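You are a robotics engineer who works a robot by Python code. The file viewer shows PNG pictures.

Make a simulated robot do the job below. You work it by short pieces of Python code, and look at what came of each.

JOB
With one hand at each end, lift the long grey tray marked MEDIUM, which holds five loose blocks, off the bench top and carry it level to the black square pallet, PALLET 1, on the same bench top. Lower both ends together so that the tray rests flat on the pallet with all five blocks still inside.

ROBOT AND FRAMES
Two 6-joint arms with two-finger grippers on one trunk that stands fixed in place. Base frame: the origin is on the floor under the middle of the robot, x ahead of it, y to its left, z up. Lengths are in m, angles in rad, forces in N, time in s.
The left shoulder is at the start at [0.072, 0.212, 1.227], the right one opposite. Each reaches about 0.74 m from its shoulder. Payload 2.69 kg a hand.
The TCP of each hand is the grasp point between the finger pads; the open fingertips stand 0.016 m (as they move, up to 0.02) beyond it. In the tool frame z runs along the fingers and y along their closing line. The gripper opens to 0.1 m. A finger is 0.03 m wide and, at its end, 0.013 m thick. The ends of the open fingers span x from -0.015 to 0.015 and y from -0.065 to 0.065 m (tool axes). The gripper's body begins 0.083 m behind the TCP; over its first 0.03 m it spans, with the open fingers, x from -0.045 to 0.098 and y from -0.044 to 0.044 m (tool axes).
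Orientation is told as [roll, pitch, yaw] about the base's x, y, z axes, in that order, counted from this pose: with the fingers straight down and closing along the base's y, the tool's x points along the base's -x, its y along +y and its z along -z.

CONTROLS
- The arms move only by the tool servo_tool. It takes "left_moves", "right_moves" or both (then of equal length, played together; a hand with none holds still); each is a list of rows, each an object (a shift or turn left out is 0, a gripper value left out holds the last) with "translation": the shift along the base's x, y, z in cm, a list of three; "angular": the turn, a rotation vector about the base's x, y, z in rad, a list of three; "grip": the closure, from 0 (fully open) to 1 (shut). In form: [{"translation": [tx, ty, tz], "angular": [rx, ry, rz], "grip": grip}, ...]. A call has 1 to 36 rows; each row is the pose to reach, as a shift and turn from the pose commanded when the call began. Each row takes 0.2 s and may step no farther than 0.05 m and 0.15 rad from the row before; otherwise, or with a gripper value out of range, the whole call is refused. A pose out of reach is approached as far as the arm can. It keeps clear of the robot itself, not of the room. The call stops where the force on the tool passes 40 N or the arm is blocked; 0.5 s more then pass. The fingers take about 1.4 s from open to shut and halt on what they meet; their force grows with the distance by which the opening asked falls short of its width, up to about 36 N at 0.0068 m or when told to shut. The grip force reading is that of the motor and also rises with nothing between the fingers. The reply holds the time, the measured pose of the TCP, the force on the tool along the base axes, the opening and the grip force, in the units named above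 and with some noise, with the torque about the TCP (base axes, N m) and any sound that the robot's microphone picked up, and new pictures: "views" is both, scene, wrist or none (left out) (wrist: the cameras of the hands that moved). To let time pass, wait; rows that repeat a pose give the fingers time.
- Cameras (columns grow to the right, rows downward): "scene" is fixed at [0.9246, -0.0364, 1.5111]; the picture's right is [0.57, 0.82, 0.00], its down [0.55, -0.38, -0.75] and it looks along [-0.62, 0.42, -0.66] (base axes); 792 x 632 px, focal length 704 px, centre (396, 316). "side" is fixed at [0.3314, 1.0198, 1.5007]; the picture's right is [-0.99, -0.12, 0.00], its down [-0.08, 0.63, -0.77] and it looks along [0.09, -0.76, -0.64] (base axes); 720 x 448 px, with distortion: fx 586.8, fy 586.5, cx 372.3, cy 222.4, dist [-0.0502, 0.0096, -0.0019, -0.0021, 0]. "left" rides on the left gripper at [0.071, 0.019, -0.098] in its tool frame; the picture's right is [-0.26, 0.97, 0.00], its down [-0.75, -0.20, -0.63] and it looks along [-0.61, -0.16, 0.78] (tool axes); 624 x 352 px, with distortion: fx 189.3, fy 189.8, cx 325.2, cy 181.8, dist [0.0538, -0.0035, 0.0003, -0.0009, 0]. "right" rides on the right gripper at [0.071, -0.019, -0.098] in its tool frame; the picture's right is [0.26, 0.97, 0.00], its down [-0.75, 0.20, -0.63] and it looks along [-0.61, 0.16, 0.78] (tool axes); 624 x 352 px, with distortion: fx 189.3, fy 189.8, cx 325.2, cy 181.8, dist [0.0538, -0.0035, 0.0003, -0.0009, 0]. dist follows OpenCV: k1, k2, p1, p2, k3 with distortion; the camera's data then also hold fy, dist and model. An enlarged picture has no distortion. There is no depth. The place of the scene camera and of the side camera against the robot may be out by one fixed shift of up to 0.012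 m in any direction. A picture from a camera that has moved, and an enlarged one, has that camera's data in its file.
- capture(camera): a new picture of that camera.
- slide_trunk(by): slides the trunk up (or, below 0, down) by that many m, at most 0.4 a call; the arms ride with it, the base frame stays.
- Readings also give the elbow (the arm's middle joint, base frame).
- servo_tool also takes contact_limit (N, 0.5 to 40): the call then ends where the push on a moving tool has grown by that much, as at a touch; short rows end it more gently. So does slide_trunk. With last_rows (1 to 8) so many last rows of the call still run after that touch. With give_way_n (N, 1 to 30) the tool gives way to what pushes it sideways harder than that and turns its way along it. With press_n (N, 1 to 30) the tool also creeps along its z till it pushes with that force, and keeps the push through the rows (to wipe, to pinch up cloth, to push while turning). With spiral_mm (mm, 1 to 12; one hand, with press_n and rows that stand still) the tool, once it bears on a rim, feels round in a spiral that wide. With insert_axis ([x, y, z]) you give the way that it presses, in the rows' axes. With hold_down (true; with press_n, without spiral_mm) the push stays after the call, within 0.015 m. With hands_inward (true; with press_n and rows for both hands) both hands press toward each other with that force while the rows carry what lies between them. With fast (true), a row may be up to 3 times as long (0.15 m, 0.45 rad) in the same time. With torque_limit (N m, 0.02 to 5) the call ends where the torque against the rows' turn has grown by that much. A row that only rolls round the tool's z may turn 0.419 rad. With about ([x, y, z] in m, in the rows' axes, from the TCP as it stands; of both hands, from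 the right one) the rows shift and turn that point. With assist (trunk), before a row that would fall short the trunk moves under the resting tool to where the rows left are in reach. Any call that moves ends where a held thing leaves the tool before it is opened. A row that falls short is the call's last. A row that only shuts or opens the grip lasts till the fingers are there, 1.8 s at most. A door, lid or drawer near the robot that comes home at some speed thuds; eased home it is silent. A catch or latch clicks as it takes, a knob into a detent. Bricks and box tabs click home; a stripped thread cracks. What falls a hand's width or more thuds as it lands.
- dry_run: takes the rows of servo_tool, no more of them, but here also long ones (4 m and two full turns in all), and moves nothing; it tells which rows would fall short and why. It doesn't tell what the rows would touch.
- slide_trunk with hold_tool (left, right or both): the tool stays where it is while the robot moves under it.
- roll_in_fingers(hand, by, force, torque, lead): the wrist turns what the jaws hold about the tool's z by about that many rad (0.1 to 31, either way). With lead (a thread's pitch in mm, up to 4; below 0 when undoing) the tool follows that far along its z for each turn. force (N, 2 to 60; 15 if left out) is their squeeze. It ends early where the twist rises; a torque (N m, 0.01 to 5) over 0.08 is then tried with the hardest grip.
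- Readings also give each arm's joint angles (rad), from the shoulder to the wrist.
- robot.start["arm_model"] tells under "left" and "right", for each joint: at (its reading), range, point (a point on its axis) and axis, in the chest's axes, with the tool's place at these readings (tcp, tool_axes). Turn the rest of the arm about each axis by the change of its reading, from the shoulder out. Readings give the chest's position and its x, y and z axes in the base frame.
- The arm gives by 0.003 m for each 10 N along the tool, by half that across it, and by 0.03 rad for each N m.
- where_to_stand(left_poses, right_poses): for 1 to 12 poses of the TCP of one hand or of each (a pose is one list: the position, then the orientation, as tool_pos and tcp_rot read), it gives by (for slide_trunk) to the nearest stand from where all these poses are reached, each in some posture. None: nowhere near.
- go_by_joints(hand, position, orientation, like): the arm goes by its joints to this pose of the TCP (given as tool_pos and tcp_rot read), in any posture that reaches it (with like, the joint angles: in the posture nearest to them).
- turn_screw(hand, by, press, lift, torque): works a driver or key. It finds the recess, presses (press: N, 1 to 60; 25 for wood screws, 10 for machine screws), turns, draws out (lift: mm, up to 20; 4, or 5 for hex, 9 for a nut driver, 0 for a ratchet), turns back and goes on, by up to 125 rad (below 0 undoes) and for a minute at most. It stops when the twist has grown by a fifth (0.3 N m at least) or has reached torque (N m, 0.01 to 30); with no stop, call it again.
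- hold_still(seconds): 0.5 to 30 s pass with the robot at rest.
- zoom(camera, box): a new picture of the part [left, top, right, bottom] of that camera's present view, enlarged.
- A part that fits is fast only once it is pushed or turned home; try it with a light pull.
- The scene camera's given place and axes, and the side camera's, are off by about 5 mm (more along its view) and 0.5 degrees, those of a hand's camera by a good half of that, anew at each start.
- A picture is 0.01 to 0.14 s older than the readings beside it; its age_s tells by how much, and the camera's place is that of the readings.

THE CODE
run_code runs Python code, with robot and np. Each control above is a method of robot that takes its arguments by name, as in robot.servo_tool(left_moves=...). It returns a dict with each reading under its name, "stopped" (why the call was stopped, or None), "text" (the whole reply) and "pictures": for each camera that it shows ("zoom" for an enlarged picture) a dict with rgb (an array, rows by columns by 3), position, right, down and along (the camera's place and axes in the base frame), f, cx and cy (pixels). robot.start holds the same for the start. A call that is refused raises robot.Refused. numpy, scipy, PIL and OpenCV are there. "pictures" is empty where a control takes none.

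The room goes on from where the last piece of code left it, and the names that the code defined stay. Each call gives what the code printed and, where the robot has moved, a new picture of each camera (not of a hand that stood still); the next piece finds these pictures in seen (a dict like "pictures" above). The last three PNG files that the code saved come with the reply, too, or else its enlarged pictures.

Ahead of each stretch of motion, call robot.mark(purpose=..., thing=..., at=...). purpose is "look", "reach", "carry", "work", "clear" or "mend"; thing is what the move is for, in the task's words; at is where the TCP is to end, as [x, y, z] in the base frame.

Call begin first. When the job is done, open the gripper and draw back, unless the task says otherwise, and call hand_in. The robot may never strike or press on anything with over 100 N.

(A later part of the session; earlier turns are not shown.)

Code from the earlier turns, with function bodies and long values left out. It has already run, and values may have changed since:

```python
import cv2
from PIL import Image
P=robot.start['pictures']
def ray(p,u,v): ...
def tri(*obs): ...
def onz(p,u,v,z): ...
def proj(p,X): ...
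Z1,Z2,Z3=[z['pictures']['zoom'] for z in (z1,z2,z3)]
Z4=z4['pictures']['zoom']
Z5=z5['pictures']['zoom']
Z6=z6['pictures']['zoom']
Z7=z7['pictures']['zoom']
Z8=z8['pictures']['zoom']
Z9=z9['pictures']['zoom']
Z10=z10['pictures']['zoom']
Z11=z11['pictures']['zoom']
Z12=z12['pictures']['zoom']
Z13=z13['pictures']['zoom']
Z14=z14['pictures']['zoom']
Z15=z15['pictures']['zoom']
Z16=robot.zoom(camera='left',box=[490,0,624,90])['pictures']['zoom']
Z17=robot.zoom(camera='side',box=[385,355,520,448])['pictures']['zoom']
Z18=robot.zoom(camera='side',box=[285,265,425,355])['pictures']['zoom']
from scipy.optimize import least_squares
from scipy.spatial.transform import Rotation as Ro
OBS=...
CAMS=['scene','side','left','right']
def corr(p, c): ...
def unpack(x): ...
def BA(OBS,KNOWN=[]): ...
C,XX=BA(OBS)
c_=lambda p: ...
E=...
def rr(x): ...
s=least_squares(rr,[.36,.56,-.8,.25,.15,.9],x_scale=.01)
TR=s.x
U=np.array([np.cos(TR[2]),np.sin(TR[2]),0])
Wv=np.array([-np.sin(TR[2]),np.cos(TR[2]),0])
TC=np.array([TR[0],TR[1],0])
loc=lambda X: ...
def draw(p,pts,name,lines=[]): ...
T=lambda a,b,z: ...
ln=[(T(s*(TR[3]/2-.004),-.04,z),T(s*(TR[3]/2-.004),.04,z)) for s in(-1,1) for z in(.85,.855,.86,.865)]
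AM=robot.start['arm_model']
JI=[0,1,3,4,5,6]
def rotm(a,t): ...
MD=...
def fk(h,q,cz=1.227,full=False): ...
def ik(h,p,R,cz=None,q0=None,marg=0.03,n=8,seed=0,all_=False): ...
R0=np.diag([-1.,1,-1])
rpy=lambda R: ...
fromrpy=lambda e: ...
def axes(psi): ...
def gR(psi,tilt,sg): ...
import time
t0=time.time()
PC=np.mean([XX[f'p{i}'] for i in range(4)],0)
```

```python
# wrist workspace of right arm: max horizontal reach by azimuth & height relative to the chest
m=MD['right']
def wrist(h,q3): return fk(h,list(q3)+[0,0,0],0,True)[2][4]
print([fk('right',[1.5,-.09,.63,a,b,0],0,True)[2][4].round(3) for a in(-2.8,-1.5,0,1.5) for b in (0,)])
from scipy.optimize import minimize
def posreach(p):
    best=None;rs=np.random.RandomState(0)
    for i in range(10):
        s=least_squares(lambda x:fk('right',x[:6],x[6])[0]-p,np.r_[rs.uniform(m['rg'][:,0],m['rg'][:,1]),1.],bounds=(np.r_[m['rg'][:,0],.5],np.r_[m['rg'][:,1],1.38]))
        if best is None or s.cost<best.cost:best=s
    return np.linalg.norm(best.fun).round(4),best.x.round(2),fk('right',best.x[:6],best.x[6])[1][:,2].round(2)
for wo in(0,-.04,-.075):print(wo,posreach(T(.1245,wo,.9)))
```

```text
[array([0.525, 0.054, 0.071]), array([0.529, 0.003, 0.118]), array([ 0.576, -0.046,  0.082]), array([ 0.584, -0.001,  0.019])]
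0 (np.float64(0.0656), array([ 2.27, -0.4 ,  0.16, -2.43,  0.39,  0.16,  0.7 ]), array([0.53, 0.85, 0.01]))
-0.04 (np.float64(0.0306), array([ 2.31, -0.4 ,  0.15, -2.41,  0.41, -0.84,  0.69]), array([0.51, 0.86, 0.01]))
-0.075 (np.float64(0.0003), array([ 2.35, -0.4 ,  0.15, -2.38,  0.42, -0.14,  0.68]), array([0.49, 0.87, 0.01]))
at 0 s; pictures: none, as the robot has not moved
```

```python
HL=.1245
def gp(c,psi,a,b,z):
    u,w=axes(psi);p=c+a*u+b*w;p=p.copy();p[2]=z;return p
t0=time.time()
print('pallet')
for d in(-3,-15,-25,-35,-45,-60):
    psi=TR[2]+np.radians(d)
    for b in(0,-.03):
        print(d,b,[[round(float(ik('right',gp(PC,psi,HL,b,.935),gR(psi,np.radians(t),sg),marg=.03,n=5,q0=np.array([1.5,-.09,.63,-2.8,2,0]))[0]),3) for t in(0,15,30,45,60)] for sg in(-1,1)])
print('bench')
for d in(0,-15,-25,-35,-45,-60):
    psi=TR[2]+np.radians(d);r=np.radians(-d)
    uc=.205-.012-(.127*np.cos(r)+.077*np.sin(r));c=T(uc,-.075,0)
    for b in(0,-.03):
        print(d,round(uc,3),b,[[round(float(ik('right',gp(c,psi,HL,b,.908),gR(psi,np.radians(t),sg),marg=.03,n=5,q0=np.array([1.5,-.09,.63,-2.8,2,0]))[0]),3) for t in(0,15,30,45,60)] for sg in(-1,1)])
print(time.time()-t0)
```

```text
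pallet
-3 0 [[0.115, 0.08, 0.046, 0.014, 0.0], [0.117, 0.082, 0.048, 0.017, 0.0]]
-3 -0.03 [[0.093, 0.057, 0.023, 0.0, 0.0], [0.095, 0.06, 0.025, 0.0, 0.0]]
-15 0 [[0.096, 0.062, 0.03, 0.001, 0.001], [0.098, 0.062, 0.028, 0.0, 0.0]]
-15 -0.03 [[0.075, 0.041, 0.009, 0.0, 0.0], [0.077, 0.041, 0.006, 0.0, 0.0]]
-25 0 [[0.081, 0.049, 0.019, 0.0, 0.0], [0.081, 0.048, 0.019, 0.003, 0.003]]
-25 -0.03 [[0.062, 0.028, 0.0, 0.0, 0.0], [0.062, 0.028, 0.0, 0.0, 0.0]]
-35 0 [[0.068, 0.038, 0.019, 0.005, 0.0], [0.068, 0.038, 0.019, 0.018, 0.008]]
-35 -0.03 [[0.05, 0.02, 0.005, 0.0, 0.0], [0.05, 0.02, 0.005, 0.009, 0.001]]
-45 0 [[0.056, 0.031, 0.024, 0.015, 0.01], [0.056, 0.031, 0.024, 0.018, 0.001]]
-45 -0.03 [[0.04, 0.016, 0.013, 0.009, 0.005], [0.04, 0.016, 0.013, 0.022, 0.001]]
-60 0 [[0.041, 0.027, 0.036, 0.059, 0.086], [0.04, 0.027, 0.036, 0.024, 0.002]]
-60 -0.03 [[0.029, 0.017, 0.027, 0.038, 0.081], [0.029, 0.017, 0.027, 0.032, 0.007]]
bench
0 0.066 0 [[0.129, 0.1, 0.075, 0.057, 0.011], [0.121, 0.089, 0.06, 0.033, 0.01]]
0 0.066 -0.03 [[0.113, 0.085, 0.065, 0.012, 0.001], [0.102, 0.07, 0.04, 0.012, 0.0]]
-15 0.05 0 [[0.107, 0.081, 0.057, 0.036, 0.02], [0.107, 0.081, 0.057, 0.036, 0.02]]
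-15 0.05 -0.03 [[0.092, 0.066, 0.043, 0.022, 0.006], [0.092, 0.066, 0.043, 0.022, 0.006]]
-25 0.045 0 [[0.099, 0.078, 0.059, 0.044, 0.031], [0.099, 0.078, 0.059, 0.043, 0.031]]
-25 0.045 -0.03 [[0.088, 0.067, 0.049, 0.034, 0.022], [0.088, 0.067, 0.049, 0.034, 0.022]]
-35 0.045 0 [[0.092, 0.077, 0.064, 0.053, 0.046], [0.092, 0.077, 0.064, 0.053, 0.046]]
-35 0.045 -0.03 [[0.085, 0.07, 0.058, 0.048, 0.04], [0.085, 0.07, 0.058, 0.048, 0.04]]
-45 0.049 0 [[0.086, 0.077, 0.071, 0.065, 0.062], [0.086, 0.077, 0.07, 0.065, 0.062]]
-45 0.049 -0.03 [[0.083, 0.075, 0.069, 0.064, 0.061], [0.083, 0.075, 0.069, 0.064, 0.061]]
-60 0.063 0 [[0.08, 0.081, 0.083, 0.086, 0.089], [0.08, 0.081, 0.083, 0.086, 0.089]]
-60 0.063 -0.03 [[0.083, 0.084, 0.087, 0.091, 0.094], [0.083, 0.084, 0.087, 0.091, 0.094]]
24.124253273010254
at 0 s; pictures: none, as the robot has not moved
```

```python
t0=time.time()
qs=np.array([1.9,-.3,.4,-2.5,1.0,-.3])
for d in(-8,0,8,16):
    psi=TR[2]+np.radians(d);r=abs(np.radians(d+3))
    uc=.209-.035-(.127*np.cos(r)+.077*np.sin(r)*0.5)
    for wc in(-.06,-.075,-.09):
        c=T(uc,wc,0);o=[]
        for t in(50,55,60,65):
            e,x=ik('right',gp(c,psi,HL,-.043,.908),gR(psi,np.radians(t),1),marg=.02,n=1,q0=qs);o.append((round(float(e),3),round(float(x[6]),2)))
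        print(d,round(uc,3),wc,o,x.round(2))
print('pallet')
for d in(-3,-10,-20):
    psi=TR[2]+np.radians(d)
    for cz in(.8,.85,.9,.95,1.0):
        o=[]
        for t in(50,55,60,65):
            e,x=ik('right',gp(PC,psi,HL,-.043,.96),gR(psi,np.radians(t),1),cz=cz,marg=.02,n=1,q0=qs);o.append(round(float(e),3))
        print(d,cz,o,x.round(2))
print(time.time()-t0)
```

```text
-8 0.044 -0.06 [(0.015, 0.79), (0.009, 0.78), (0.003, 0.76), (0.001, 0.74)] [ 2.6  -0.37  0.06 -2.66  1.06  0.5   0.74]
-8 0.044 -0.075 [(0.006, 0.79), (0.0, 0.77), (0.0, 0.75), (0.0, 0.74)] [ 2.36 -0.38  0.54 -2.83  1.35  0.59  0.74]
-8 0.044 -0.09 [(0.0, 0.78), (0.0, 0.75), (0.0, 0.74), (0.0, 0.71)] [ 2.41 -0.34  0.55 -2.79  1.4   0.58  0.71]
0 0.045 -0.06 [(0.013, 0.81), (0.006, 0.79), (0.0, 0.78), (0.0, 0.74)] [ 2.5  -0.35  0.05 -2.54  0.96  0.3   0.74]
0 0.045 -0.075 [(0.003, 0.81), (0.0, 0.79), (0.001, 0.74), (0.0, 0.71)] [ 2.55 -0.3   0.05 -2.5   1.01  0.28  0.71]
0 0.045 -0.09 [(0.002, 0.79), (0.002, 0.75), (0.0, 0.75), (0.0, 0.69)] [ 2.53 -0.27  0.19 -2.53  1.13  0.33  0.69]
8 0.042 -0.06 [(0.018, 0.82), (0.01, 0.81), (0.002, 0.79), (0.0, 0.78)] [ 2.22 -0.38  0.35 -2.59  0.98  0.2   0.78]
8 0.042 -0.075 [(0.007, 0.82), (0.0, 0.81), (0.0, 0.77), (0.001, 0.74)] [ 2.42 -0.32  0.11 -2.4   0.94  0.1   0.74]
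8 0.042 -0.09 [(0.0, 0.82), (0.0, 0.77), (0.002, 0.75), (0.0, 0.7)] [ 2.5  -0.27  0.05 -2.34  0.98  0.08  0.7 ]
16 0.041 -0.06 [(0.027, 0.84), (0.018, 0.83), (0.011, 0.81), (0.004, 0.8)] [ 2.25 -0.38  0.08 -2.27  0.78 -0.18  0.8 ]
16 0.041 -0.075 [(0.016, 0.84), (0.007, 0.82), (0.0, 0.81), (0.0, 0.78)] [ 2.15 -0.37  0.33 -2.43  0.93 -0.03  0.78]
16 0.041 -0.09 [(0.005, 0.84), (0.0, 0.81), (0.0, 0.77), (0.0, 0.74)] [ 2.38 -0.3   0.05 -2.21  0.9  -0.15  0.74]
pallet
-3 0.8 [0.025, 0.013, 0.002, 0.0] [ 1.92  0.01  0.49 -2.53  1.11 -0.1 ]
-3 0.85 [0.009, 0.0, 0.0, 0.0] [ 1.71 -0.05  0.78 -2.63  1.18 -0.04]
-3 0.9 [0.0, 0.0, 0.0, 0.0] [ 1.53 -0.1   0.95 -2.72  1.2  -0.05]
-3 0.95 [0.0, 0.0, 0.0, 0.0] [ 1.38 -0.16  1.05 -2.79  1.17 -0.09]
-3 1.0 [0.0, 0.0, 0.0, 0.0] [ 1.23 -0.21  1.11 -2.84  1.11 -0.15]
-10 0.8 [0.014, 0.002, 0.0, 0.0] [ 1.85 -0.03  0.75 -2.73  1.28  0.12]
-10 0.85 [0.0, 0.0, 0.0, 0.0] [ 1.66 -0.09  0.98 -2.82  1.33  0.13]
-10 0.9 [0.0, 0.0, 0.003, 0.008] [ 1.5  -0.13  1.09 -2.84  1.32  0.08]
-10 0.95 [0.002, 0.008, 0.013, 0.017] [ 1.35 -0.17  1.16 -2.84  1.27 -0.  ]
-10 1.0 [0.013, 0.018, 0.022, 0.024] [ 1.2  -0.21  1.19 -2.84  1.18 -0.1 ]
-20 0.8 [0.004, 0.0, 0.006, 0.016] [ 1.87 -0.05  0.85 -2.84  1.44  0.28]
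-20 0.85 [0.001, 0.011, 0.021, 0.029] [ 1.7  -0.09  1.02 -2.84  1.47  0.24]
-20 0.9 [0.016, 0.025, 0.033, 0.041] [ 1.53 -0.12  1.15 -2.84  1.45  0.19]
-20 0.95 [0.03, 0.038, 0.045, 0.051] [ 1.36 -0.16  1.24 -2.84  1.4   0.11]
-20 1.0 [0.042, 0.049, 0.055, 0.059] [ 1.18 -0.2   1.29 -2.84  1.3  -0.  ]
1.4400205612182617
at 0 s; pictures: none, as the robot has not moved
```

```python
t0=time.time()
psi=TR[2]
for sg in(-1,1):
  for t in(0,15,30,45,60):
    for cz in(.8,.88):
        o=[]
        for nm,c,z in(('start',T(0,0,0),.908),('slid',T(.05,-.085,0),.908),('pal',PC,.96)):
            e,x=ik('left',gp(c,psi,-HL,0,z),gR(psi,np.radians(t),sg),cz=cz,marg=.02,n=8,q0=MD['left']['at'][JI]);o.append(f'{e:.3f} {x.round(2)}')
        print(sg,t,cz,' | '.join(o))
print(time.time()-t0)
```

```text
-1 0 0.8 0.031 [-0.6   2.44  0.41  2.53 -1.88 -0.06] | 0.013 [ 0.11  2.35  1.12  2.26 -1.99  0.48] | 0.090 [-0.29  2.55  0.94 -0.34  1.6  -2.75]
-1 0 0.88 0.004 [-0.87  2.4   0.39  2.73 -1.81 -0.11] | 0.035 [ 0.03  2.1   0.87 -1.21  1.99 -2.98] | 0.063 [-0.37  2.55  1.1  -0.38  1.45 -2.72]
-1 15 0.8 0.000 [-0.17  2.34  0.75  2.23 -1.72  0.13] | 0.030 [ 0.44  2.23  1.36  2.02 -1.99  0.67] | 0.076 [-0.13  2.55  1.12 -0.54  1.38 -2.68]
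-1 15 0.88 0.020 [ 0.33  1.97  1.1   1.72 -1.86  0.38] | 0.059 [ 0.3   2.04  0.98 -1.43  1.99 -2.9 ] | 0.051 [-0.22  2.55  1.28 -0.59  1.24 -2.6 ]
-1 30 0.8 0.021 [ 0.75  1.93  1.19  1.42 -1.99  0.4 ] | 0.049 [ 0.6   2.13  1.06 -1.56  1.99 -2.86] | 0.064 [ 0.    2.55  1.3  -0.77  1.19 -2.55]
-1 30 0.88 0.057 [ 0.38  1.96  0.82 -1.67  1.75 -2.98] | 0.087 [ 0.49  2.    1.17 -1.62  1.99 -2.74] | 0.042 [-0.09  2.55  1.46 -0.84  1.06 -2.42]
-1 45 0.8 0.056 [ 0.71  2.01  0.9  -1.86  1.78 -2.98] | 0.074 [ 0.78  2.09  1.26 -1.73  1.99 -2.73] | 0.055 [ 0.12  2.55  1.48 -1.03  1.02 -2.37]
-1 45 0.88 0.088 [ 0.4   1.96  0.84 -1.71  1.65 -2.98] | 0.114 [ 0.59  1.99  1.52 -1.78  1.99 -2.42] | 0.039 [ 0.01  2.55  1.65 -1.16  0.91 -2.15]
-1 60 0.8 0.088 [ 0.76  2.    0.94 -1.92  1.69 -2.98] | 0.100 [ 0.87  2.07  1.54 -1.86  1.99 -2.51] | 0.042 [ 0.21  2.55  2.21  1.28 -0.98  1.76]
-1 60 0.88 0.123 [ 0.41  1.96  0.86 -1.73  1.53 -2.98] | 0.127 [ 0.43  2.08  2.21 -1.99  1.93 -1.67] | 0.025 [ 0.03  2.55  2.33  1.09 -1.    2.02]
1 0 0.8 0.032 [-0.75  2.46  0.25  2.62 -1.94  2.98] | 0.013 [ 0.11  2.35  1.12  2.26 -1.99 -2.67] | 0.090 [-0.29  2.55  0.94 -0.34  1.6   0.39]
1 0 0.88 0.007 [-0.97  2.21  0.1  -0.45  1.93 -0.41] | 0.035 [ 0.01  2.1   0.84 -1.19  1.99  0.12] | 0.063 [-0.37  2.55  1.1  -0.38  1.45  0.42]
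1 15 0.8 0.000 [-0.81  2.45  0.1   2.71 -1.88  2.96] | 0.030 [ 0.44  2.23  1.36  2.02 -1.99 -2.47] | 0.076 [-0.13  2.55  1.12 -0.54  1.38  0.46]
1 15 0.88 0.011 [ 0.37  1.95  0.64 -1.61  1.87 -0.1 ] | 0.059 [ 0.3   2.04  0.98 -1.43  1.99  0.25] | 0.051 [-0.22  2.55  1.28 -0.59  1.24  0.54]
1 30 0.8 0.012 [ 0.78  1.98  0.75 -1.88  1.91 -0.08] | 0.049 [ 0.6   2.13  1.06 -1.56  1.99  0.28] | 0.064 [ 0.    2.55  1.3  -0.77  1.19  0.59]
1 30 0.88 0.048 [ 0.4   1.95  0.65 -1.63  1.76 -0.09] | 0.087 [ 0.49  2.    1.17 -1.62  1.99  0.4 ] | 0.042 [-0.09  2.55  1.46 -0.84  1.06  0.73]
1 45 0.8 0.049 [ 0.82  1.98  0.77 -1.9   1.8  -0.07] | 0.074 [ 0.78  2.09  1.26 -1.73  1.99  0.41] | 0.055 [ 0.12  2.55  1.48 -1.03  1.02  0.77]
1 45 0.88 0.085 [ 0.42  1.95  0.67 -1.64  1.65 -0.07] | 0.114 [ 0.59  1.99  1.52 -1.78  1.99  0.72] | 0.039 [ 0.01  2.55  1.65 -1.16  0.91  0.99]
1 60 0.8 0.086 [ 0.84  1.98  0.81 -1.91  1.7  -0.03] | 0.100 [ 0.87  2.07  1.54 -1.86  1.99  0.63] | 0.042 [ 0.21  2.55  2.21  1.28 -0.98 -1.38]
1 60 0.88 0.123 [ 0.43  1.95  0.73 -1.67  1.53 -0.  ] | 0.127 [ 0.43  2.08  2.21 -1.99  1.93  1.48] | 0.025 [ 0.03  2.55  2.33  1.09 -1.   -1.12]
3.8724093437194824
at 0 s; pictures: none, as the robot has not moved
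```

```python
for h in('left','right'):
    p,R,pts,axs=fk(h,np.zeros(6),0,True);print(h,p.round(4),'\n',R.round(3),'\n',pts.round(4),'\n',axs.round(4))
```

```text
left [ 0.0699  0.269  -0.7278] 
 [[-1. -0.  0.]
 [-0.  1.  0.]
 [-0.  0. -1.]] 
 [[ 6.980e-02  1.478e-01  1.000e-04]
 [ 6.980e-02  2.120e-01  1.000e-04]
 [ 9.740e-02  2.121e-01 -2.875e-01]
 [ 6.990e-02  2.121e-01 -3.628e-01]
 [ 6.990e-02  2.690e-01 -5.228e-01]
 [ 6.990e-02  2.690e-01 -5.778e-01]] 
 [[ 0.000e+00 -9.553e-01 -2.957e-01]
 [ 1.000e+00  0.000e+00  1.000e-04]
 [ 1.000e-04 -1.000e+00 -1.000e-04]
 [-1.000e-04 -1.000e-04  1.000e+00]
 [ 1.000e-04 -1.000e+00 -1.000e-04]
 [-0.000e+00 -2.000e-04  1.000e+00]]
right [ 0.0698 -0.2694 -0.728 ] 
 [[-1.  0.  0.]
 [ 0.  1. -0.]
 [-0. -0. -1.]] 
 [[ 6.980e-02 -1.482e-01  0.000e+00]
 [ 6.980e-02 -2.125e-01 -1.000e-04]
 [ 9.740e-02 -2.125e-01 -2.876e-01]
 [ 6.980e-02 -2.125e-01 -3.630e-01]
 [ 6.990e-02 -2.695e-01 -5.230e-01]
 [ 6.980e-02 -2.694e-01 -5.780e-01]] 
 [[ 0.000e+00 -9.554e-01  2.954e-01]
 [-1.000e+00  0.000e+00 -0.000e+00]
 [-1.000e-04 -1.000e+00 -1.000e-04]
 [ 1.000e-04  0.000e+00 -1.000e+00]
 [-1.000e-04 -1.000e+00  0.000e+00]
 [ 1.000e-04 -0.000e+00 -1.000e+00]]
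at 0 s; pictures: none, as the robot has not moved
```

```python
Z0={h:fk(h,np.zeros(6),0,True) for h in MD}
def bfk(h,Q):
    p0,Rt,pt,ax=Z0[h];N=len(Q);R=np.tile(np.eye(3),(N,1,1));t=np.zeros((N,3));PT=np.zeros((N,6,3));AX=np.zeros((N,6,3))
    for j in range(6):
        a=ax[j];PT[:,j]=R@pt[j]+t;AX[:,j]=R@a
        K=np.array([[0,-a[2],a[1]],[a[2],0,-a[0]],[-a[1],a[0],0]])
        R=R@(np.eye(3)+np.sin(Q[:,j])[:,None,None]*K+(1-np.cos(Q[:,j]))[:,None,None]*(K@K));t=PT[:,j]-R@pt[j]
    return R@p0+t,R@Rt,PT,AX
def bik(h,Pt,Rt,Q,it=30):
    Q=Q.copy();act=np.arange(len(Q));err=np.ones(len(Q))
    for i in range(it):
        p,R,PT,AX=bfk(h,Q[act]);e=np.c_[Pt[act]-p,.2*Ro.from_matrix(Rt[act]@R.transpose(0,2,1)).as_rotvec()]
        n=np.linalg.norm(e,axis=1);err[act]=n;k=n>2e-5
        if not k.any() or i==it-1:break
        act=act[k];e=e[k];J=np.concatenate([np.cross(AX[k],p[k][:,None]-PT[k]),.2*AX[k]],2)
        H=J@J.transpose(0,2,1)+(1e-6+.1*n[k]**2)[:,None,None]*np.eye(6)
        d=np.linalg.solve(H,(J@e[:,:,None]))[:,:,0];d*=np.minimum(1,.7/np.abs(d).max(1))[:,None];Q[act]+=d
    return (Q+np.pi)%(2*np.pi)-np.pi,err
def margin(h,Q):
    rg=MD[h]['rg'];m=np.minimum(Q-rg[:,0],rg[:,1]-Q)[...,:5].copy();m[...,2]=np.minimum(m[...,2],(Q[...,2]-.35)*.4);return m.min(-1)
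def solve_all(h,Pt,Rt,ns=8):
    rg=MD[h]['rg'];N=len(Pt);rs=np.random.RandomState(1)
    Q=rs.uniform(rg[:,0],rg[:,1],(N*ns,6))
    if h=='right':Q[:,0]=1.7;Q[:,1]=rs.uniform(-.5,.3,N*ns);Q[:,2]=.9
    Q,e=bik(h,np.repeat(Pt,ns,0),np.repeat(Rt,ns,0),Q)
    m=np.where(e<2e-4,margin(h,Q),-9).reshape(N,ns);return Q.reshape(N,ns,6),m
def grasp(h,g,c,psi,zr):
    # g=(kind,offset,tilt); zr rim height
    kind,o,t=g;u,w=axes(psi);s=1 if h=='right' else -1;t=np.radians(t)
    if kind=='E': p=gp(c,psi,s*HL,o,zr+.004);z=np.sin(t)*w;y=u
    else: p=gp(c,psi,s*.095,o*.075,zr+.004);z=-s*np.sin(t)*u;y=w
    z=z+[0,0,-np.cos(t)];return p,np.array([np.cross(y,z),y,z]).T
TI=[-60,-45,-30,-15,0,15,30,45,60]
G=[('E',b,t) for b in(-.043,0,.043) for t in TI]+[('L',s,t) for s in(-1,1) for t in TI]
POS=[]
for d in(30,15,0,-15,-30,-45,-60,-75,-90):
    r=abs(np.radians(d));POS.append((f'b{d}',T(.205-.025-(.127*np.cos(r)+.077*np.sin(r)),-.085,0),TR[2]+np.radians(d),.903))
for d in(15,0,-15,-30,-45,-60,-75,-90):POS.append((f'p{d}',PC,TR[2]+np.radians(d),.93))
CZ=np.arange(.7,1.31,.05)
RES={};t0=time.time()
for h in('left','right'):
    L=[grasp(h,g,c,ps,zr-cz) for g in G for _,c,ps,zr in POS for cz in CZ]
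    Q,m=solve_all(h,np.array([l[0] for l in L]),np.array([l[1] for l in L]),8 if h=='left' else 4)
    RES[h]=(Q.reshape(len(G),len(POS),len(CZ),-1,6),m.reshape(len(G),len(POS),len(CZ),-1));print(time.time()-t0)
for h in('right','left'):
    print(h,'cz .70...1.30');print(' '*18,' '.join(f'{p[0]:13s}' for p in POS))
    M=RES[h][1].max(-1)
    for i,g in enumerate(G):
        if (M[i,:9]>.02).any() and (M[i,9:]>.02).any():print(f'{str(g):18s}',' '.join(''.join('#' if v>.02 else '.' for v in M[i,j]) for j in range(len(POS))))
```

```text
#### .############ ....##.##....
('E', 0, -30)      .........#### ........##### ......#....## ..........#.. ............. ............. ............. ..........#.. ..........#.. ...........## ............. ............. ............. ............. ............. ............. .............
('E', 0, -15)      ...........## ..........### .........#### ....######### .....######## .........#### .........#### .........###. .........###. ...........## ...........## ..........##. ............. ............. ............. ............. .............
('E', 0, 0)        ...........## ...........## ..........### ..#.......### ...##...##### ....######### ......####### .....##.##### ........##### ...........## ...........## ..........### .........#### ........###.. ............. ............. .............
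('E', 0, 15)       ...........## ...........## ...........## .#.........## ..#.......### ...#.....#### ....######### ....######### ......####### ...........## .........#### ........##### .......###### ......####### .....#.#####. ............. .............
('E', 0, 30)       ...........## ...........## #..........## #..........## .#........### ..#.......### ...#....##### ....######### .....######## ...........## .........#### ......####### .....######## ..########### ...########## .....#######. .............
('E', 0, 45)       .........#### ..........### ..........### ............# #.........### ..........### ..#......#### ...########## ....########. .........#### ........##### .....######## ..########### ############# ..########### ...#########. .......##....
('E', 0, 60)       .........#### .........#### ..........### ..........### ..........### .........#### #.......##### ..#...######. ..#########.. .......###### .......#.#### ...########## #.########### ############# ############# ..##########. .....####....
('E', 0.043, -15)  ..........### .........#### ....######### .........#### .........###. ........###.. ........#.#.. .........###. .........###. ..........### .........#... ............. ............. ............. ............. ............. .............
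('E', 0.043, 0)    ...........## ..........### ..##.....#### ...###.###### ....######### ......####### .......###### ........##### ........##### ..........### .........#### ........##### .........#... ............. ............. ............. .............
('E', 0.043, 15)   ...........## ...........## .#........### ..#.......### ...#.....#### ....######### .....######## .....#######. ......####### ..........### ........##### .......###### ....######### ......######. ............. ............. .............
('E', 0.043, 30)   ...........## #..........## ##.........## ##........### .##.......### ..##.....#### ...########## ....####.#### .....######## ..........### ........##### ......####### ..###.####### ...########## .....#######. .......##.... .............
('E', 0.043, 45)   ..........### ..........### #.........### #.........### #.........### .#.......#### ..#.....##### ...########## ...#########. .........#### .......###### ....######### ############# .############ ...########## ....#######.. .............
('E', 0.043, 60)   .........#### .........#.## .........#### ..........### .........#### #........#### ##.......#### .###########. ..#########.. .......###### ......####### ############# ############# ############# .############ ...########.. .............
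('L', -1, -60)     ............. .....#....... ....##....... ............# .......##.### #.......##.## ........##### #.......##### #.......##### ............. ............. ............. ...........## ........##### #......###### #....######## .#####.######
('L', -1, -45)     ......##..... ....####..... .......#..... ........##..# .........#### #........#### ##.......#### ##.......###. ##......##### ............. ............. ............# ...........## ..........### .........#### #.......##### .#...########
('L', -1, -30)     ........##... ........##..# .........###. .........#### ..........### ##........### ##........### .##......#### .###....##### ............. ............. ............. ............# ...........## ..........### ........#.### ......#######
('L', -1, -15)     ..........### ..........### ..........### ...........## ...........## .#........### .##.......### ..##.....#### ...########## ............. ............. ............# ............# ...........## ..........### ........##### .......#.####
('L', -1, 0)       ...........## ...........## ...........## ...........## ...........## ..........### ...#.....#### ...########## ....######### ............# ...........## ...........## ..........### ..........### .........#### .........#### ........##...
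('L', -1, 15)      ...........## ............# ...........## ...........## ..........### .........#### .....######## ........##### .........###. .........#### ........##### .........#### .........#### .........#### .........###. ............. .............
('L', -1, 30)      ............# ...........## ...........## ..........### .........#### .....#.###### ..........#.. ............. ............. ....######### ...########## ...#.######## ......####### .........#### ............. ............. .............
('L', -1, 45)      ...........## ...........## ...........## ..........### ........####. ............. ............. ............. ............. .############ .############ ..########### ....######### ..........#.. ............. ............. .............
('L', -1, 60)      ...........## ...........## ..........### ........####. ............. ............. ............. ............. ............. ###....###### ###....###### .############ ...#########. ............. ............. ............. .............
('L', 1, -60)      ............. ...........#. ...........## ..........### .........#### ........##### .......###### ......####### ....######### ............. ............. ............. ............. ............. ....#.###.... ...########.. ..##########.
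('L', 1, -45)      ....##......# ....#.......# ...........## ..........### ..........### ........###.# .......###### ......####### .....######## ............. ............. ............. ............. ............. .......##.... .....######.. ....#######..
('L', 1, -30)      ...######.### ...#####..### ...#...#..### ....##.#.#### ...##.#.##### ....####.#### ......####### .......###### .......###### ............. ............. ............. ............. ............. ............. ............. ......####...
('L', 1, -15)      .........#### ...########## ....######### ....######### ....#.####### ....#.####### .....######## ........##### ........##### ..........##. ............. ............. ............. ............. ............. ............. .............
('L', 1, 0)        ..........### ...#.....#### .....######## ....######### ......####### .....#.###### ......#..#### ........#.### .........#### .........#.## ........#.##. ............. ............. ............. ............. ............. .............
('L', 1, 15)       ...........## ..#.......### ....##..##### .....######## .......#####. ..........#.. .........##.. ..........#.. ..........#.. .......###### .......###### ........##... ............. ............. ............. ............. .............
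('L', 1, 30)       ...........## ..#.......### ....#...##### ......####... ............. ............. ............. ............. ............. .....######## ....######### .......###... ............. ............. ............. ............. .............
('L', 1, 45)       #.........### .........#### ....#..#####. ............. ............. ............. ............. ............. ............. ..########### ....######### .......##.... ............. ............. ............. ............. .............
('L', 1, 60)       ..........### .#......####. ....######... ............. ............. ............. ............. ............. ............. ############# ..##########. ............. ............. ............. ............. ............. .............
at 0 s; pictures: none, as the robot has not moved
```

```python
def table(h,sel=None):
    M=RES[h][1].max(-1)
    for i,g in enumerate(G):
        if sel and not sel(g):continue
        if (M[i,:9]>.02).any() and (M[i,9:]>.02).any():
            print(g,' '.join(POS[j][0]+':'+''.join('#' if v>.02 else '.' for v in M[i,j]) for j in range(len(POS)) if (M[i,j]>.02).any()))
table('right');print();table('left',lambda g:g[0]=='E' and g[1]<0)
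```

```text
('E', -0.043, 60) b0:.#........... p15:......##..... p0:..#####.###.. p-15:.##.......... p-30:.#...........
('L', 1, 45) b-75:..#.......... b-90:.##.......... p-75:....###.###.. p-90:..####.......
('L', 1, 60) b-60:.##.......... b-75:#............ b-90:##........... p-60:.......#..... p-75:.##########.. p-90:#####........

('E', -0.043, -30) b30:..........### b15:.........#### b0:........##### b-15:.....#.#..### b-30:.....##...##. b-45:..........##. b-60:..........##. b-75:..........##. b-90:..........##. p15:...........##
('E', -0.043, -15) b30:...........## b15:...........## b0:..........### b-15:.........#### b-30:.....#..##### b-45:....######### b-60:.....##.##### b-75:..........### b-90:.........#### p15:...........## p0:............# p-15:...........## p-30:...........##
('E', -0.043, 0) b30:...........## b15:...........## b0:...........## b-15:...........## b-30:..#.......### b-45:...##....#### b-60:....######### b-75:.....######## b-90:.......#.#### p15:...........## p0:...........## p-15:..........### p-30:..........### p-45:.........#### p-60:.......#####.
('E', -0.043, 15) b30:...........## b15:...........## b0:...........## b-15:...........## b-30:...........## b-45:..#.......### b-60:...##....#### b-75:....######### b-90:......####### p15:............# p0:..........### p-15:........##### p-30:.......###### p-45:.......###### p-60:......####### p-75:......######.
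('E', -0.043, 30) b30:..........### b15:...........## b0:...........## b-15:...........## b-30:...........## b-45:..........### b-60:..#......#### b-75:....######### b-90:.....######.# p15:...........## p0:..........### p-15:........##### p-30:....######### p-45:....######### p-60:...########## p-75:....#########
('E', -0.043, 45) b30:..........### b15:..........### b0:..........### b-15:...........## b-30:...........#. b-45:#.........### b-60:.........#### b-75:...#...###### b-90:....#######.. p15:.........#### p0:.........#### p-15:.....######## p-30:..########### p-45:.############ p-60:.############ p-75:...########## p-90:......#.##...
('E', -0.043, 60) b30:..........### b15:.........#### b0:..........### b-15:..........### b-30:..........### b-45:..........### b-60:........##### b-75:..#....#####. b-90:...#######... p15:.......###### p0:.......###### p-15:...########## p-30:############# p-45:####.######## p-60:############# p-75:.############ p-90:....##.##....
at 0 s; pictures: none, as the robot has not moved
```

```python
def bgrasp(h,g,S):
    # S rows: u,w,psi(deg rel. bench), H (chest z minus rim z)
    kind,o,t=g;t=np.radians(t);s=1 if h=='right' else -1;ps=TR[2]+np.radians(S[:,2]);zz=np.zeros(len(S))
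    u=np.c_[np.cos(ps),np.sin(ps),zz];w=np.c_[-np.sin(ps),np.cos(ps),zz];c=TC+S[:,:1]*U+S[:,1:2]*Wv
    if kind=='E':p=c+s*HL*u+o*w;z=np.sin(t)*w;y=u
    else:p=c+s*.093*u+o*.075*w;z=-s*np.sin(t)*u;y=w
    p[:,2]=.004-S[:,3];z=z+[0,0,-np.cos(t)];return p,np.stack([np.cross(y,z),y,z],2)
def pal_clear(S):
    r=np.radians(S[:,2]);out=np.full(len(S),9.)
    for a in np.linspace(-.127,.127,12):
      for b in np.linspace(-.077,.077,8):
        uu=S[:,0]+a*np.cos(r)-b*np.sin(r)-.330;ww=S[:,1]+a*np.sin(r)+b*np.cos(r)+.040;k=np.radians(-3.3)
        x=np.abs(uu*np.cos(k)+ww*np.sin(k))-.12;y=np.abs(-uu*np.sin(k)+ww*np.cos(k))-.12
        out=np.minimum(out,np.where((x>0)&(y>0),np.hypot(x,y),np.maximum(x,y)))
    return out
SB=np.array([[u,w,d,H] for u in np.arange(0,.13,.01) for w in(-.06,-.07,-.08,-.09) for d in range(-110,31,5) for H in np.arange(-.22,.05,.02)])
SB=SB[pal_clear(SB)>.015];print(len(SB));t0=time.time()
RB={}
for g in[('E',-.043,t) for t in(45,50,55,60,65)]+[('L',1,t) for t in(35,40,45,50,55,60)]:
    S=SB[(SB[:,2]>=-40)] if g[0]=='E' else SB[SB[:,2]<=-35]
    p,R=bgrasp('right',g,S);Q,e=bik('right',p,R,np.tile([2.1,-.35,.7,-2.6,1.2,.2],(len(S),1)),it=12);mm=np.where(e<2e-4,margin('right',Q),-9);k=mm>.015
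    RB[g]=(S[k],Q[k],mm[k])
    if k.any():print(g,k.sum(),S[k].min(0).round(2),S[k].max(0).round(2),'best',S[mm.argmax()].round(2),Q[mm.argmax()].round(2),mm.max().round(3))
print(time.time()-t0)
```

```text
11508
('E', -0.043, 50) 3 [ 0.05 -0.09 -5.   -0.12] [ 0.06 -0.09  0.   -0.1 ] best [ 0.06 -0.09 -5.   -0.12] [ 2.32 -0.36  0.43 -2.66  1.44  0.45] 0.033
('E', -0.043, 55) 17 [  0.04  -0.09 -10.    -0.14] [ 0.06 -0.07 10.   -0.1 ] best [ 0.06 -0.09  0.   -0.14] [ 2.27 -0.33  0.5  -2.64  1.37  0.37] 0.062
('E', -0.043, 60) 52 [  0.02  -0.09 -15.    -0.18] [ 0.06 -0.06 15.   -0.1 ] best [ 0.06 -0.09  0.   -0.16] [ 2.23 -0.32  0.61 -2.7   1.37  0.4 ] 0.077
('E', -0.043, 65) 86 [ 1.0e-02 -9.0e-02 -1.5e+01 -2.0e-01] [ 0.06 -0.06 20.   -0.12] best [ 0.06 -0.09 -5.   -0.2 ] [ 2.35 -0.3   0.58 -2.74  1.37  0.5 ] 0.092
('L', 1, 35) 14 [ 8.0e-02 -9.0e-02 -9.5e+01 -8.0e-02] [ 1.1e-01 -8.0e-02 -7.5e+01 -4.0e-02] best [ 1.0e-01 -9.0e-02 -8.5e+01 -8.0e-02] [ 2.23 -0.34  0.47 -2.5   1.63  0.26] 0.048
('L', 1, 40) 57 [ 6.0e-02 -9.0e-02 -9.5e+01 -1.2e-01] [ 1.1e-01 -7.0e-02 -6.5e+01 -4.0e-02] best [  0.11  -0.09 -90.    -0.12] [ 2.29 -0.3   0.52 -2.53  1.66  0.37] 0.069
('L', 1, 45) 155 [ 4.0e-02 -9.0e-02 -1.0e+02 -1.6e-01] [ 1.1e-01 -6.0e-02 -6.5e+01 -6.0e-02] best [  0.11  -0.09 -90.    -0.14] [ 2.26 -0.29  0.63 -2.56  1.66  0.4 ] 0.11
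('L', 1, 50) 294 [ 2.00e-02 -9.00e-02 -1.05e+02 -1.80e-01] [  0.11  -0.06 -60.    -0.06] best [  0.1   -0.09 -85.    -0.16] [ 2.24 -0.27  0.67 -2.53  1.58  0.33] 0.129
('L', 1, 55) 466 [ 0.00e+00 -9.00e-02 -1.05e+02 -2.20e-01] [  0.11  -0.06 -55.    -0.06] best [  0.1   -0.09 -85.    -0.18] [ 2.22 -0.26  0.75 -2.56  1.56  0.36] 0.145
('L', 1, 60) 647 [ 0.00e+00 -9.00e-02 -1.05e+02 -2.20e-01] [  0.11  -0.06 -50.    -0.08] best [  0.09  -0.09 -80.    -0.2 ] [ 2.21 -0.23  0.75 -2.5   1.46  0.28] 0.159
2.510709524154663
at 0 s; pictures: none, as the robot has not moved
```

```python
t0=time.time()
SE=np.unique(np.vstack([RB[g][0] for g in RB if g[0]=='E']).round(4),axis=0);print(len(SE))
GL=[('E',b,t) for b in(-.04,0,.025,.05) for t in range(-20,66,10)]+[('L',s,t) for s in(-1,1) for t in range(-60,61,15)]
LB={}
for g in GL:
    p,R=bgrasp('left',g,SE);Q,mm=solve_all('left',p,R,10);i=mm.argmax(1);Q=Q[np.arange(len(SE)),i];mm=mm.max(1);LB[g]=(Q,mm);k=mm>.015
    if k.any():print(g,k.sum(),'best',SE[mm.argmax()].round(2),Q[mm.argmax()].round(2),mm.max().round(3))
print(time.time()-t0)
```

```text
143
('E', -0.04, 20) 1 best [  0.05  -0.09 -15.    -0.2 ] [ 0.41  2.45  1.09  2.17 -1.97 -2.93] 0.041
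('E', 0, 0) 3 best [ 0.06 -0.06  0.   -0.12] [-0.23  2.49  0.8   2.45 -1.97 -2.89] 0.04
('E', 0, 10) 28 best [ 0.06 -0.07 -5.   -0.14] [ 0.12  2.42  1.07  2.24 -1.88 -2.79] 0.123
('E', 0, 20) 35 best [  0.04  -0.08 -10.    -0.18] [ 0.25  2.43  1.02  2.16 -1.86 -2.93] 0.139
('E', 0, 30) 19 best [  0.05  -0.09 -15.    -0.2 ] [ 0.5   2.37  1.21  2.04 -1.8  -2.87] 0.196
('E', 0, 40) 5 best [  0.05  -0.09 -15.    -0.2 ] [ 0.86  2.16  0.96 -1.56  1.9  -0.07] 0.107
('E', 0.025, 0) 9 best [ 0.06 -0.09  0.   -0.1 ] [ 0.03  2.37  1.08  2.3  -1.94 -2.7 ] 0.067
('E', 0.025, 10) 47 best [ 0.06 -0.08 -5.   -0.12] [ 0.1   2.38  1.11  2.22 -1.83 -2.78] 0.178
('E', 0.025, 20) 74 best [ 0.06 -0.07 -5.   -0.14] [ 0.34  2.3   1.25  2.03 -1.79 -2.67] 0.218
('E', 0.025, 30) 52 best [  0.05  -0.08 -10.    -0.18] [ 0.49  2.3   1.26  1.95 -1.76 -2.76] 0.251
('E', 0.025, 40) 12 best [ 0.06 -0.08 -5.   -0.2 ] [ 0.65  2.23  0.97 -1.49  1.78  0.12] 0.224
('E', 0.05, 0) 4 best [ 0.05 -0.09  0.   -0.1 ] [-0.43  2.48  0.64  2.52 -1.93 -3.01] 0.072
('E', 0.05, 10) 46 best [ 0.05 -0.09  0.   -0.12] [ 0.07  2.37  1.05  2.21 -1.84 -2.75] 0.171
('E', 0.05, 20) 90 best [ 0.06 -0.06  0.   -0.12] [ 0.2   2.3   1.21  2.03 -1.69 -2.63] 0.266
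('E', 0.05, 30) 83 best [ 0.05 -0.07 -5.   -0.16] [ 0.42  2.26  1.27  1.88 -1.7  -2.68] 0.308
('E', 0.05, 40) 29 best [  0.05  -0.09 -10.    -0.2 ] [ 0.65  2.22  1.37  1.77 -1.71 -2.69] 0.299
('L', 1, 30) 1 best [ 0.05 -0.09 10.   -0.1 ] [-0.21  2.31  0.57  2.76 -1.91 -1.21] 0.088
('L', 1, 60) 4 best [ 0.05 -0.09 10.   -0.14] [ 0.52  2.05  0.59  2.56 -1.93 -0.97] 0.081
7.55019998550415
at 0 s; pictures: none, as the robot has not moved
```

```python
PL=loc(PC)
def bfs(gl,gr,S0,ql,qr,mm=.015,step=np.array([.02,.02,5,.02])):
    idx=np.round((S0-[PL[0],PL[1],0,0])/step).astype(int);org=np.array([PL[0],PL[1],0,0])
    D=np.vstack([np.eye(4,dtype=int),-np.eye(4,dtype=int)]+[s*np.eye(4,dtype=int)[i]+t*np.eye(4,dtype=int)[j] for i in range(4) for j in range(i) for s in(-1,1) for t in(-1,1)])
    vis={};fr=[(tuple(i),a,b,None) for i,a,b in zip(idx,ql,qr)];ok={}
    while fr:
        S=np.array([f[0] for f in fr])*step+org;a0=np.array([f[1] for f in fr]);b0=np.array([f[2] for f in fr])
        a,ea=bik('left',*bgrasp('left',gl,S),a0,8);b,eb=bik('right',*bgrasp('right',gr,S),b0,8)
        k=(ea<2e-4)&(eb<2e-4)&(margin('left',a)>mm)&(margin('right',b)>mm)&(abs(a-a0).max(1)<.6)&(abs(b-b0).max(1)<.6)&(S[:,1]>-.32)&(S[:,0]<.45)
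        nf=[]
        for i in np.where(k)[0]:
            ok[fr[i][0]]=(a[i],b[i],fr[i][3])
            for n in map(tuple,D+fr[i][0]):
                if n not in vis and n not in ok:vis[n]=1;nf.append((n,a[i],b[i],fr[i][0]))
        fr=nf
    return ok
t0=time.time()
for gr in[('E',-.043,55),('E',-.043,62)]:
    p,R=bgrasp('right',gr,SE);Qr,e=bik('right',p,R,np.tile([2.1,-.35,.7,-2.6,1.2,.2],(len(SE),1)),it=12);kr=(e<2e-4)&(margin('right',Qr)>.015)
    for gl in[('E',b,t) for b in(0,.025,.05) for t in(10,20,30,40)]:
        k=kr&(LB[gl][1]>.015)
        if not k.any():continue
        ok=bfs(gl,gr,SE[k],LB[gl][0][k],Qr[k])
        if not ok:continue
        I=np.array(list(ok));dd=np.hypot(I[:,0],I[:,1]);print(gr,gl,len(ok),dd.min().round(1),I[dd==dd.min()][:6].tolist(),[x.round(2) for x in ok[tuple(I[dd.argmin()])][:2]])
print(time.time()-t0)
```

```text
('E', -0.043, 55) ('E', 0, 10) 738 5.0 [[-5, 0, 1, 3], [-5, 0, 2, 3], [-5, 0, 2, 4], [-4, -3, 2, 4], [-5, 0, 2, 5], [-4, -3, 2, 5]] [array([-0.26,  2.55,  1.86,  2.32, -1.  , -2.08]), array([ 1.42, -0.34,  0.84, -2.83,  1.15, -0.14])]
('E', -0.043, 55) ('E', 0.025, 10) 909 5.0 [[-4, -3, 2, 4], [-4, -3, 2, 5], [-4, -3, 3, 5], [-4, -3, 3, 6], [-4, -3, 2, 6], [-4, -3, 3, 7]] [array([-0.17,  2.55,  2.12,  2.21, -0.93, -1.75]), array([ 1.16, -0.32,  1.22, -2.79,  1.37, -0.3 ])]
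('E', -0.043, 55) ('E', 0.025, 20) 3249 3.0 [[-3, 0, 0, 0], [-3, 0, 1, 0], [-3, 0, 0, 1], [-3, 0, 1, 1], [-3, 0, 2, 1], [-3, 0, 1, 2]] [array([-0.39,  2.54,  1.3 , -0.73,  1.13,  0.58]), array([ 1.55, -0.23,  0.85, -2.78,  1.27, -0.04])]
('E', -0.043, 55) ('E', 0.05, 10) 1102 5.0 [[-4, -3, 4, 4], [-4, -3, 3, 5], [-4, -3, 5, 4], [-4, -3, 4, 5], [-4, -3, 5, 5], [-4, -3, 3, 6]] [array([-0.18,  2.54,  2.11,  2.2 , -0.96, -1.58]), array([ 1.3 , -0.24,  0.87, -2.52,  1.22, -0.52])]
('E', -0.043, 55) ('E', 0.05, 20) 3732 3.0 [[-3, 0, 1, 2], [-3, 0, 2, 2], [-3, 0, 1, 3], [-3, 0, 2, 3], [-3, 0, 1, 4], [-3, 0, 2, 4]] [array([-0.51,  2.55,  1.31, -0.72,  1.02,  0.66]), array([ 1.49, -0.23,  0.75, -2.71,  1.14, -0.2 ])]
('E', -0.043, 55) ('E', 0.05, 30) 3249 3.0 [[-3, 0, 0, -1], [-3, 0, 0, 0], [-3, 0, 1, 0], [-3, 0, 0, 1], [-3, 0, 1, 1], [-3, 0, 1, 2]] [array([-0.35,  2.55,  1.31, -0.85,  1.02,  0.64]), array([ 1.62, -0.2 ,  0.79, -2.75,  1.27, -0.03])]
('E', -0.043, 62) ('E', 0, 10) 763 5.0 [[-5, 0, 2, 3], [-5, 0, 3, 3], [-5, 0, 2, 4], [-5, 0, 3, 4], [-4, -3, 2, 4], [-5, 0, 2, 5]] [array([-0.22,  2.54,  1.91,  2.29, -1.01, -1.94]), array([ 1.37, -0.32,  0.8 , -2.69,  0.99, -0.31])]
('E', -0.043, 62) ('E', 0, 20) 2700 3.0 [[-3, 0, 0, -1], [-3, 0, 0, 0], [-3, 0, 1, 0], [-3, 0, 1, 1], [-3, 0, 2, 1], [-3, 0, 1, 2]] [array([-0.26,  2.53,  1.37, -0.79,  1.21,  0.65]), array([ 1.49, -0.23,  0.98, -2.81,  1.23, -0.03])]
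('E', -0.043, 62) ('E', 0, 30) 2365 3.0 [[-3, 0, -1, -4], [-3, 0, 0, -3], [-3, 0, 0, -2], [-3, 0, 0, -1], [-3, 0, 1, -1], [-3, 0, 0, 0]] [array([-0.13,  2.55,  1.32, -0.86,  1.2 ,  0.57]), array([ 1.67, -0.19,  0.95, -2.83,  1.33,  0.12])]
('E', -0.043, 62) ('E', 0.025, 10) 913 5.0 [[-4, -3, 2, 4], [-4, -3, 2, 5], [-4, -3, 3, 5], [-4, -3, 3, 6], [-4, -3, 2, 6], [-4, -3, 3, 7]] [array([-0.17,  2.55,  2.12,  2.21, -0.93, -1.75]), array([ 1.04, -0.35,  1.31, -2.79,  1.27, -0.36])]
('E', -0.043, 62) ('E', 0.025, 20) 3037 3.0 [[-3, 0, 1, 0], [-3, 0, 0, 0], [-3, 0, 1, 1], [-3, 0, 2, 1], [-3, 0, 1, 2], [-3, 0, 2, 2]] [array([-0.35,  2.55,  1.35, -0.77,  1.15,  0.71]), array([ 1.48, -0.22,  0.86, -2.69,  1.11, -0.18])]
('E', -0.043, 62) ('E', 0.025, 30) 2908 3.0 [[-3, 0, 0, -2], [-3, 0, 0, -1], [-3, 0, 1, -1], [-3, 0, 0, 0], [-3, 0, 1, 0], [-3, 0, 1, 1]] [array([-0.22,  2.54,  1.37, -0.9 ,  1.1 ,  0.7 ]), array([ 1.56, -0.21,  0.93, -2.77,  1.23, -0.02])]
('E', -0.043, 62) ('E', 0.05, 10) 1137 5.0 [[-4, -3, 4, 4], [-4, -3, 5, 4], [-4, -3, 3, 5], [-4, -3, 4, 5], [-4, -3, 5, 5], [-4, -3, 3, 6]] [array([-0.18,  2.54,  2.11,  2.2 , -0.96, -1.58]), array([ 1.19, -0.25,  0.97, -2.49,  1.14, -0.57])]
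('E', -0.043, 62) ('E', 0.05, 20) 3784 3.0 [[-3, 0, 2, 2], [-3, 0, 1, 2], [-3, 0, 1, 3], [-3, 0, 2, 3], [-3, 0, 3, 3], [-3, 0, 1, 4]] [array([-0.47,  2.55,  1.36, -0.78,  1.05,  0.8 ]), array([ 1.44, -0.22,  0.71, -2.56,  0.98, -0.38])]
('E', -0.043, 62) ('E', 0.05, 30) 3363 3.0 [[-3, 0, 0, -1], [-3, 0, 1, 0], [-3, 0, 0, 0], [-3, 0, 1, 1], [-3, 0, 1, 2], [-3, 0, 1, 3]] [array([-0.35,  2.55,  1.31, -0.85,  1.02,  0.64]), array([ 1.49, -0.23,  0.98, -2.81,  1.23, -0.03])]
('E', -0.043, 62) ('E', 0.05, 40) 3071 3.0 [[-3, 0, 0, -2], [-3, 0, 0, -1], [-3, 0, 0, 0], [-3, 0, 1, 0], [-3, 0, 1, 1]] [array([-0.22,  2.54,  1.44, -1.08,  0.95,  0.83]), array([ 1.56, -0.21,  0.93, -2.77,  1.23, -0.02])]
8.266546249389648
at 0 s; pictures: none, as the robot has not moved
```

```python
t0=time.time()
SL=np.unique(np.vstack([RB[g][0] for g in RB if g[0]=='L']).round(4),axis=0);SL=SL[(SL[:,1]>-.085)&(SL[:,2]>=-90)&(pal_clear(SL)<.04)];print(len(SL))
GL=[('E',b,t) for b in(-.04,0,.05) for t in(0,15,30,45,55)]+[('L',s,t) for s in(-1,1) for t in(-60,-45,-30,-15,0)]
LL={}
for g in GL:
    p,R=bgrasp('left',g,SL);Q,mm=solve_all('left',p,R,10);i=mm.argmax(1);Q=Q[np.arange(len(SL)),i];mm=mm.max(1);LL[g]=(Q,mm)
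for gr in[('L',1,45),('L',1,55)]:
    p,R=bgrasp('right',gr,SL);Qr,e=bik('right',p,R,np.tile([2.1,-.35,.7,-2.6,1.2,.2],(len(SL),1)),it=12);mr=np.where(e<2e-4,margin('right',Qr),-9)
    for gl in GL:
        mm=np.minimum(mr,LL[gl][1]);k=mm>.015
        if not k.any():continue
        ok=bfs(gl,gr,SL[k],LL[gl][0][k],Qr[k])
        if not ok:continue
        I=np.array(list(ok));dd=np.hypot(I[:,0],I[:,1]);J=I[dd==dd.min()]
        print(gr,gl,k.sum(),SL[mm.argmax()].round(2),mm.max().round(2),LL[gl][0][mm.argmax()].round(2),'|',len(ok),dd.min().round(1),len(J),J.min(0),J.max(0))
print(time.time()-t0)
```

```text
311
('L', 1, 45) ('E', -0.04, 30) 2 [ 6.0e-02 -8.0e-02 -6.5e+01 -6.0e-02] 0.03 [ 0.63  1.88  1.1   1.94 -1.83  2.59] | 24303 0.0 34 [  0   0 -16   1] [  0   0 -14  14]
('L', 1, 45) ('E', -0.04, 45) 9 [  0.08  -0.08 -70.    -0.08] 0.06 [ 0.37  2.01  1.    2.36 -1.57  2.39] | 16794 0.0 54 [  0   0 -18  -3] [  0   0 -14  16]
('L', 1, 45) ('E', -0.04, 55) 11 [  0.08  -0.08 -75.    -0.1 ] 0.07 [ 0.77  1.82  0.9   2.15 -1.72  2.4 ] | 17972 0.0 58 [  0   0 -18  -3] [  0   0 -14  16]
('L', 1, 45) ('E', 0, 30) 2 [ 6.0e-02 -8.0e-02 -6.5e+01 -6.0e-02] 0.03 [-0.62  2.22  0.5  -0.2   1.62 -1.23] | 25353 0.0 19 [  0   0 -15   2] [  0   0 -14  12]
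('L', 1, 45) ('E', 0, 45) 11 [  0.08  -0.08 -70.    -0.08] 0.06 [ 0.79  1.76  1.12  1.95 -1.71  2.62] | 17526 0.0 50 [  0   0 -17  -2] [  0   0 -14  16]
('L', 1, 45) ('E', 0, 55) 21 [  0.08  -0.08 -75.    -0.1 ] 0.07 [ 0.87  1.72  1.    2.02 -1.69  2.51] | 18966 0.0 54 [  0   0 -18  -3] [  0   0 -14  15]
('L', 1, 45) ('E', 0.05, 45) 12 [  0.08  -0.08 -70.    -0.08] 0.06 [ 1.03  1.54  1.13  1.67 -1.81  2.71] | 17792 0.0 37 [  0   0 -16  -1] [  0   0 -14  14]
('L', 1, 45) ('E', 0.05, 55) 34 [  0.08  -0.08 -75.    -0.1 ] 0.07 [ 1.02  1.57  1.07  1.83 -1.7   2.61] | 19613 0.0 47 [  0   0 -17  -2] [  0   0 -14  14]
('L', 1, 45) ('L', -1, -45) 23 [ 1.0e-01 -8.0e-02 -8.5e+01 -1.2e-01] 0.08 [ 0.42  2.16  1.35 -1.58  1.49  0.68] | 2544 0.0 11 [  0   0 -23  -7] [  0   0 -18   2]
('L', 1, 45) ('L', -1, -30) 49 [ 1.0e-01 -8.0e-02 -8.5e+01 -1.2e-01] 0.08 [-0.02  2.37  0.98 -1.07  1.48  0.4 ] | 2925 6.0 4 [ -6   0 -16   1] [ -6   0 -14   3]
('L', 1, 45) ('L', -1, -15) 32 [  0.08  -0.08 -75.    -0.1 ] 0.07 [-0.25  2.38  0.71 -0.9   1.72  0.35] | 3596 5.1 3 [ -5  -1 -12   3] [ -5  -1 -12   5]
('L', 1, 45) ('L', -1, 0) 2 [ 6.0e-02 -8.0e-02 -6.5e+01 -6.0e-02] 0.03 [-0.31  2.44  0.96  2.48 -1.75 -2.39] | 1090 5.7 1 [-4 -4 -9 10] [-4 -4 -9 10]
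('L', 1, 55) ('E', -0.04, 15) 1 [ 5.0e-02 -8.0e-02 -5.5e+01 -6.0e-02] 0.02 [-0.15  2.3   0.93  2.44 -1.65  2.48] | 843 5.7 1 [ -4  -4 -10   2] [ -4  -4 -10   2]
('L', 1, 55) ('E', -0.04, 30) 4 [ 5.e-02 -8.e-02 -6.e+01 -1.e-01] 0.05 [-0.26  2.34  0.62  2.73 -1.69  2.24] | 1120 3.6 4 [ -3  -2 -11   1] [ -3  -2 -11   4]
('L', 1, 55) ('E', -0.04, 45) 11 [ 6.0e-02 -8.0e-02 -6.5e+01 -1.2e-01] 0.08 [ 0.93  1.84  0.97  1.88 -1.89  2.59] | 28379 0.0 70 [  0   0 -17  -5] [  0   0 -13  15]
('L', 1, 55) ('E', -0.04, 55) 23 [  0.08  -0.08 -70.    -0.14] 0.11 [ 1.06  1.78  0.92  1.91 -1.85  2.56] | 29578 0.0 82 [  0   0 -18  -6] [  0   0 -13  17]
('L', 1, 55) ('E', 0, 30) 2 [ 5.e-02 -8.e-02 -6.e+01 -8.e-02] 0.02 [-0.55  2.21  0.42 -0.28  1.69 -1.16] | 29416 0.0 31 [  0   0 -15   1] [  0   0 -13  13]
('L', 1, 55) ('E', 0, 45) 15 [ 6.0e-02 -8.0e-02 -6.5e+01 -1.2e-01] 0.06 [ 1.13  1.68  1.01  1.66 -1.95  2.67] | 19703 0.0 70 [  0   0 -17  -4] [  0   0 -13  16]
('L', 1, 55) ('E', 0, 55) 36 [  0.08  -0.08 -70.    -0.14] 0.11 [ 1.14  1.67  0.98  1.79 -1.83  2.63] | 34292 0.0 75 [  0   0 -17  -5] [  0   0 -13  15]
('L', 1, 55) ('E', 0.05, 30) 1 [ 5.0e-02 -8.0e-02 -5.5e+01 -6.0e-02] 0.02 [-0.62  2.25  0.54 -0.21  1.51 -1.04] | 29731 0.0 3 [  0   0 -13   7] [  0   0 -13   9]
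('L', 1, 55) ('E', 0.05, 45) 15 [ 6.0e-02 -7.0e-02 -6.5e+01 -1.0e-01] 0.05 [ 1.21  1.51  0.98  1.48 -1.92  2.66] | 34343 0.0 52 [  0   0 -16  -2] [  0   0 -13  14]
('L', 1, 55) ('E', 0.05, 55) 54 [  0.08  -0.08 -70.    -0.14] 0.11 [ 1.27  1.52  0.99  1.61 -1.84  2.68] | 22672 0.0 67 [  0   0 -17  -4] [  0   0 -13  15]
('L', 1, 55) ('L', -1, -60) 28 [ 1.1e-01 -8.0e-02 -9.0e+01 -1.8e-01] 0.14 [ 0.69  1.95  1.92  1.2  -1.65 -2.07] | 2689 0.0 5 [  0   0 -23 -10] [  0   0 -20  -5]
('L', 1, 55) ('L', -1, -45) 106 [ 1.1e-01 -8.0e-02 -9.0e+01 -1.8e-01] 0.14 [ 0.1   2.43  1.04 -1.14  1.33  0.4 ] | 2868 6.1 2 [ -6  -1 -17  -3] [ -6  -1 -16  -1]
('L', 1, 55) ('L', -1, -30) 123 [  0.08  -0.08 -70.    -0.14] 0.11 [ 0.09  2.38  0.97 -1.23  1.65  0.61] | 3649 6.0 3 [ -6   0 -15   1] [ -6   0 -14   3]
('L', 1, 55) ('L', -1, -15) 39 [ 6.0e-02 -8.0e-02 -6.5e+01 -1.2e-01] 0.08 [-0.14  2.37  0.65 -1.04  1.84  0.45] | 3904 5.1 8 [ -5  -1 -12   2] [ -5  -1 -11   6]
('L', 1, 55) ('L', -1, 0) 6 [ 5.e-02 -8.e-02 -6.e+01 -1.e-01] 0.05 [-0.48  2.52  0.62  2.58 -1.93 -2.49] | 1289 6.4 5 [-5 -4 -9  3] [-5 -4 -9  7]
66.63992285728455
at 0 s; pictures: none, as the robot has not moved
```

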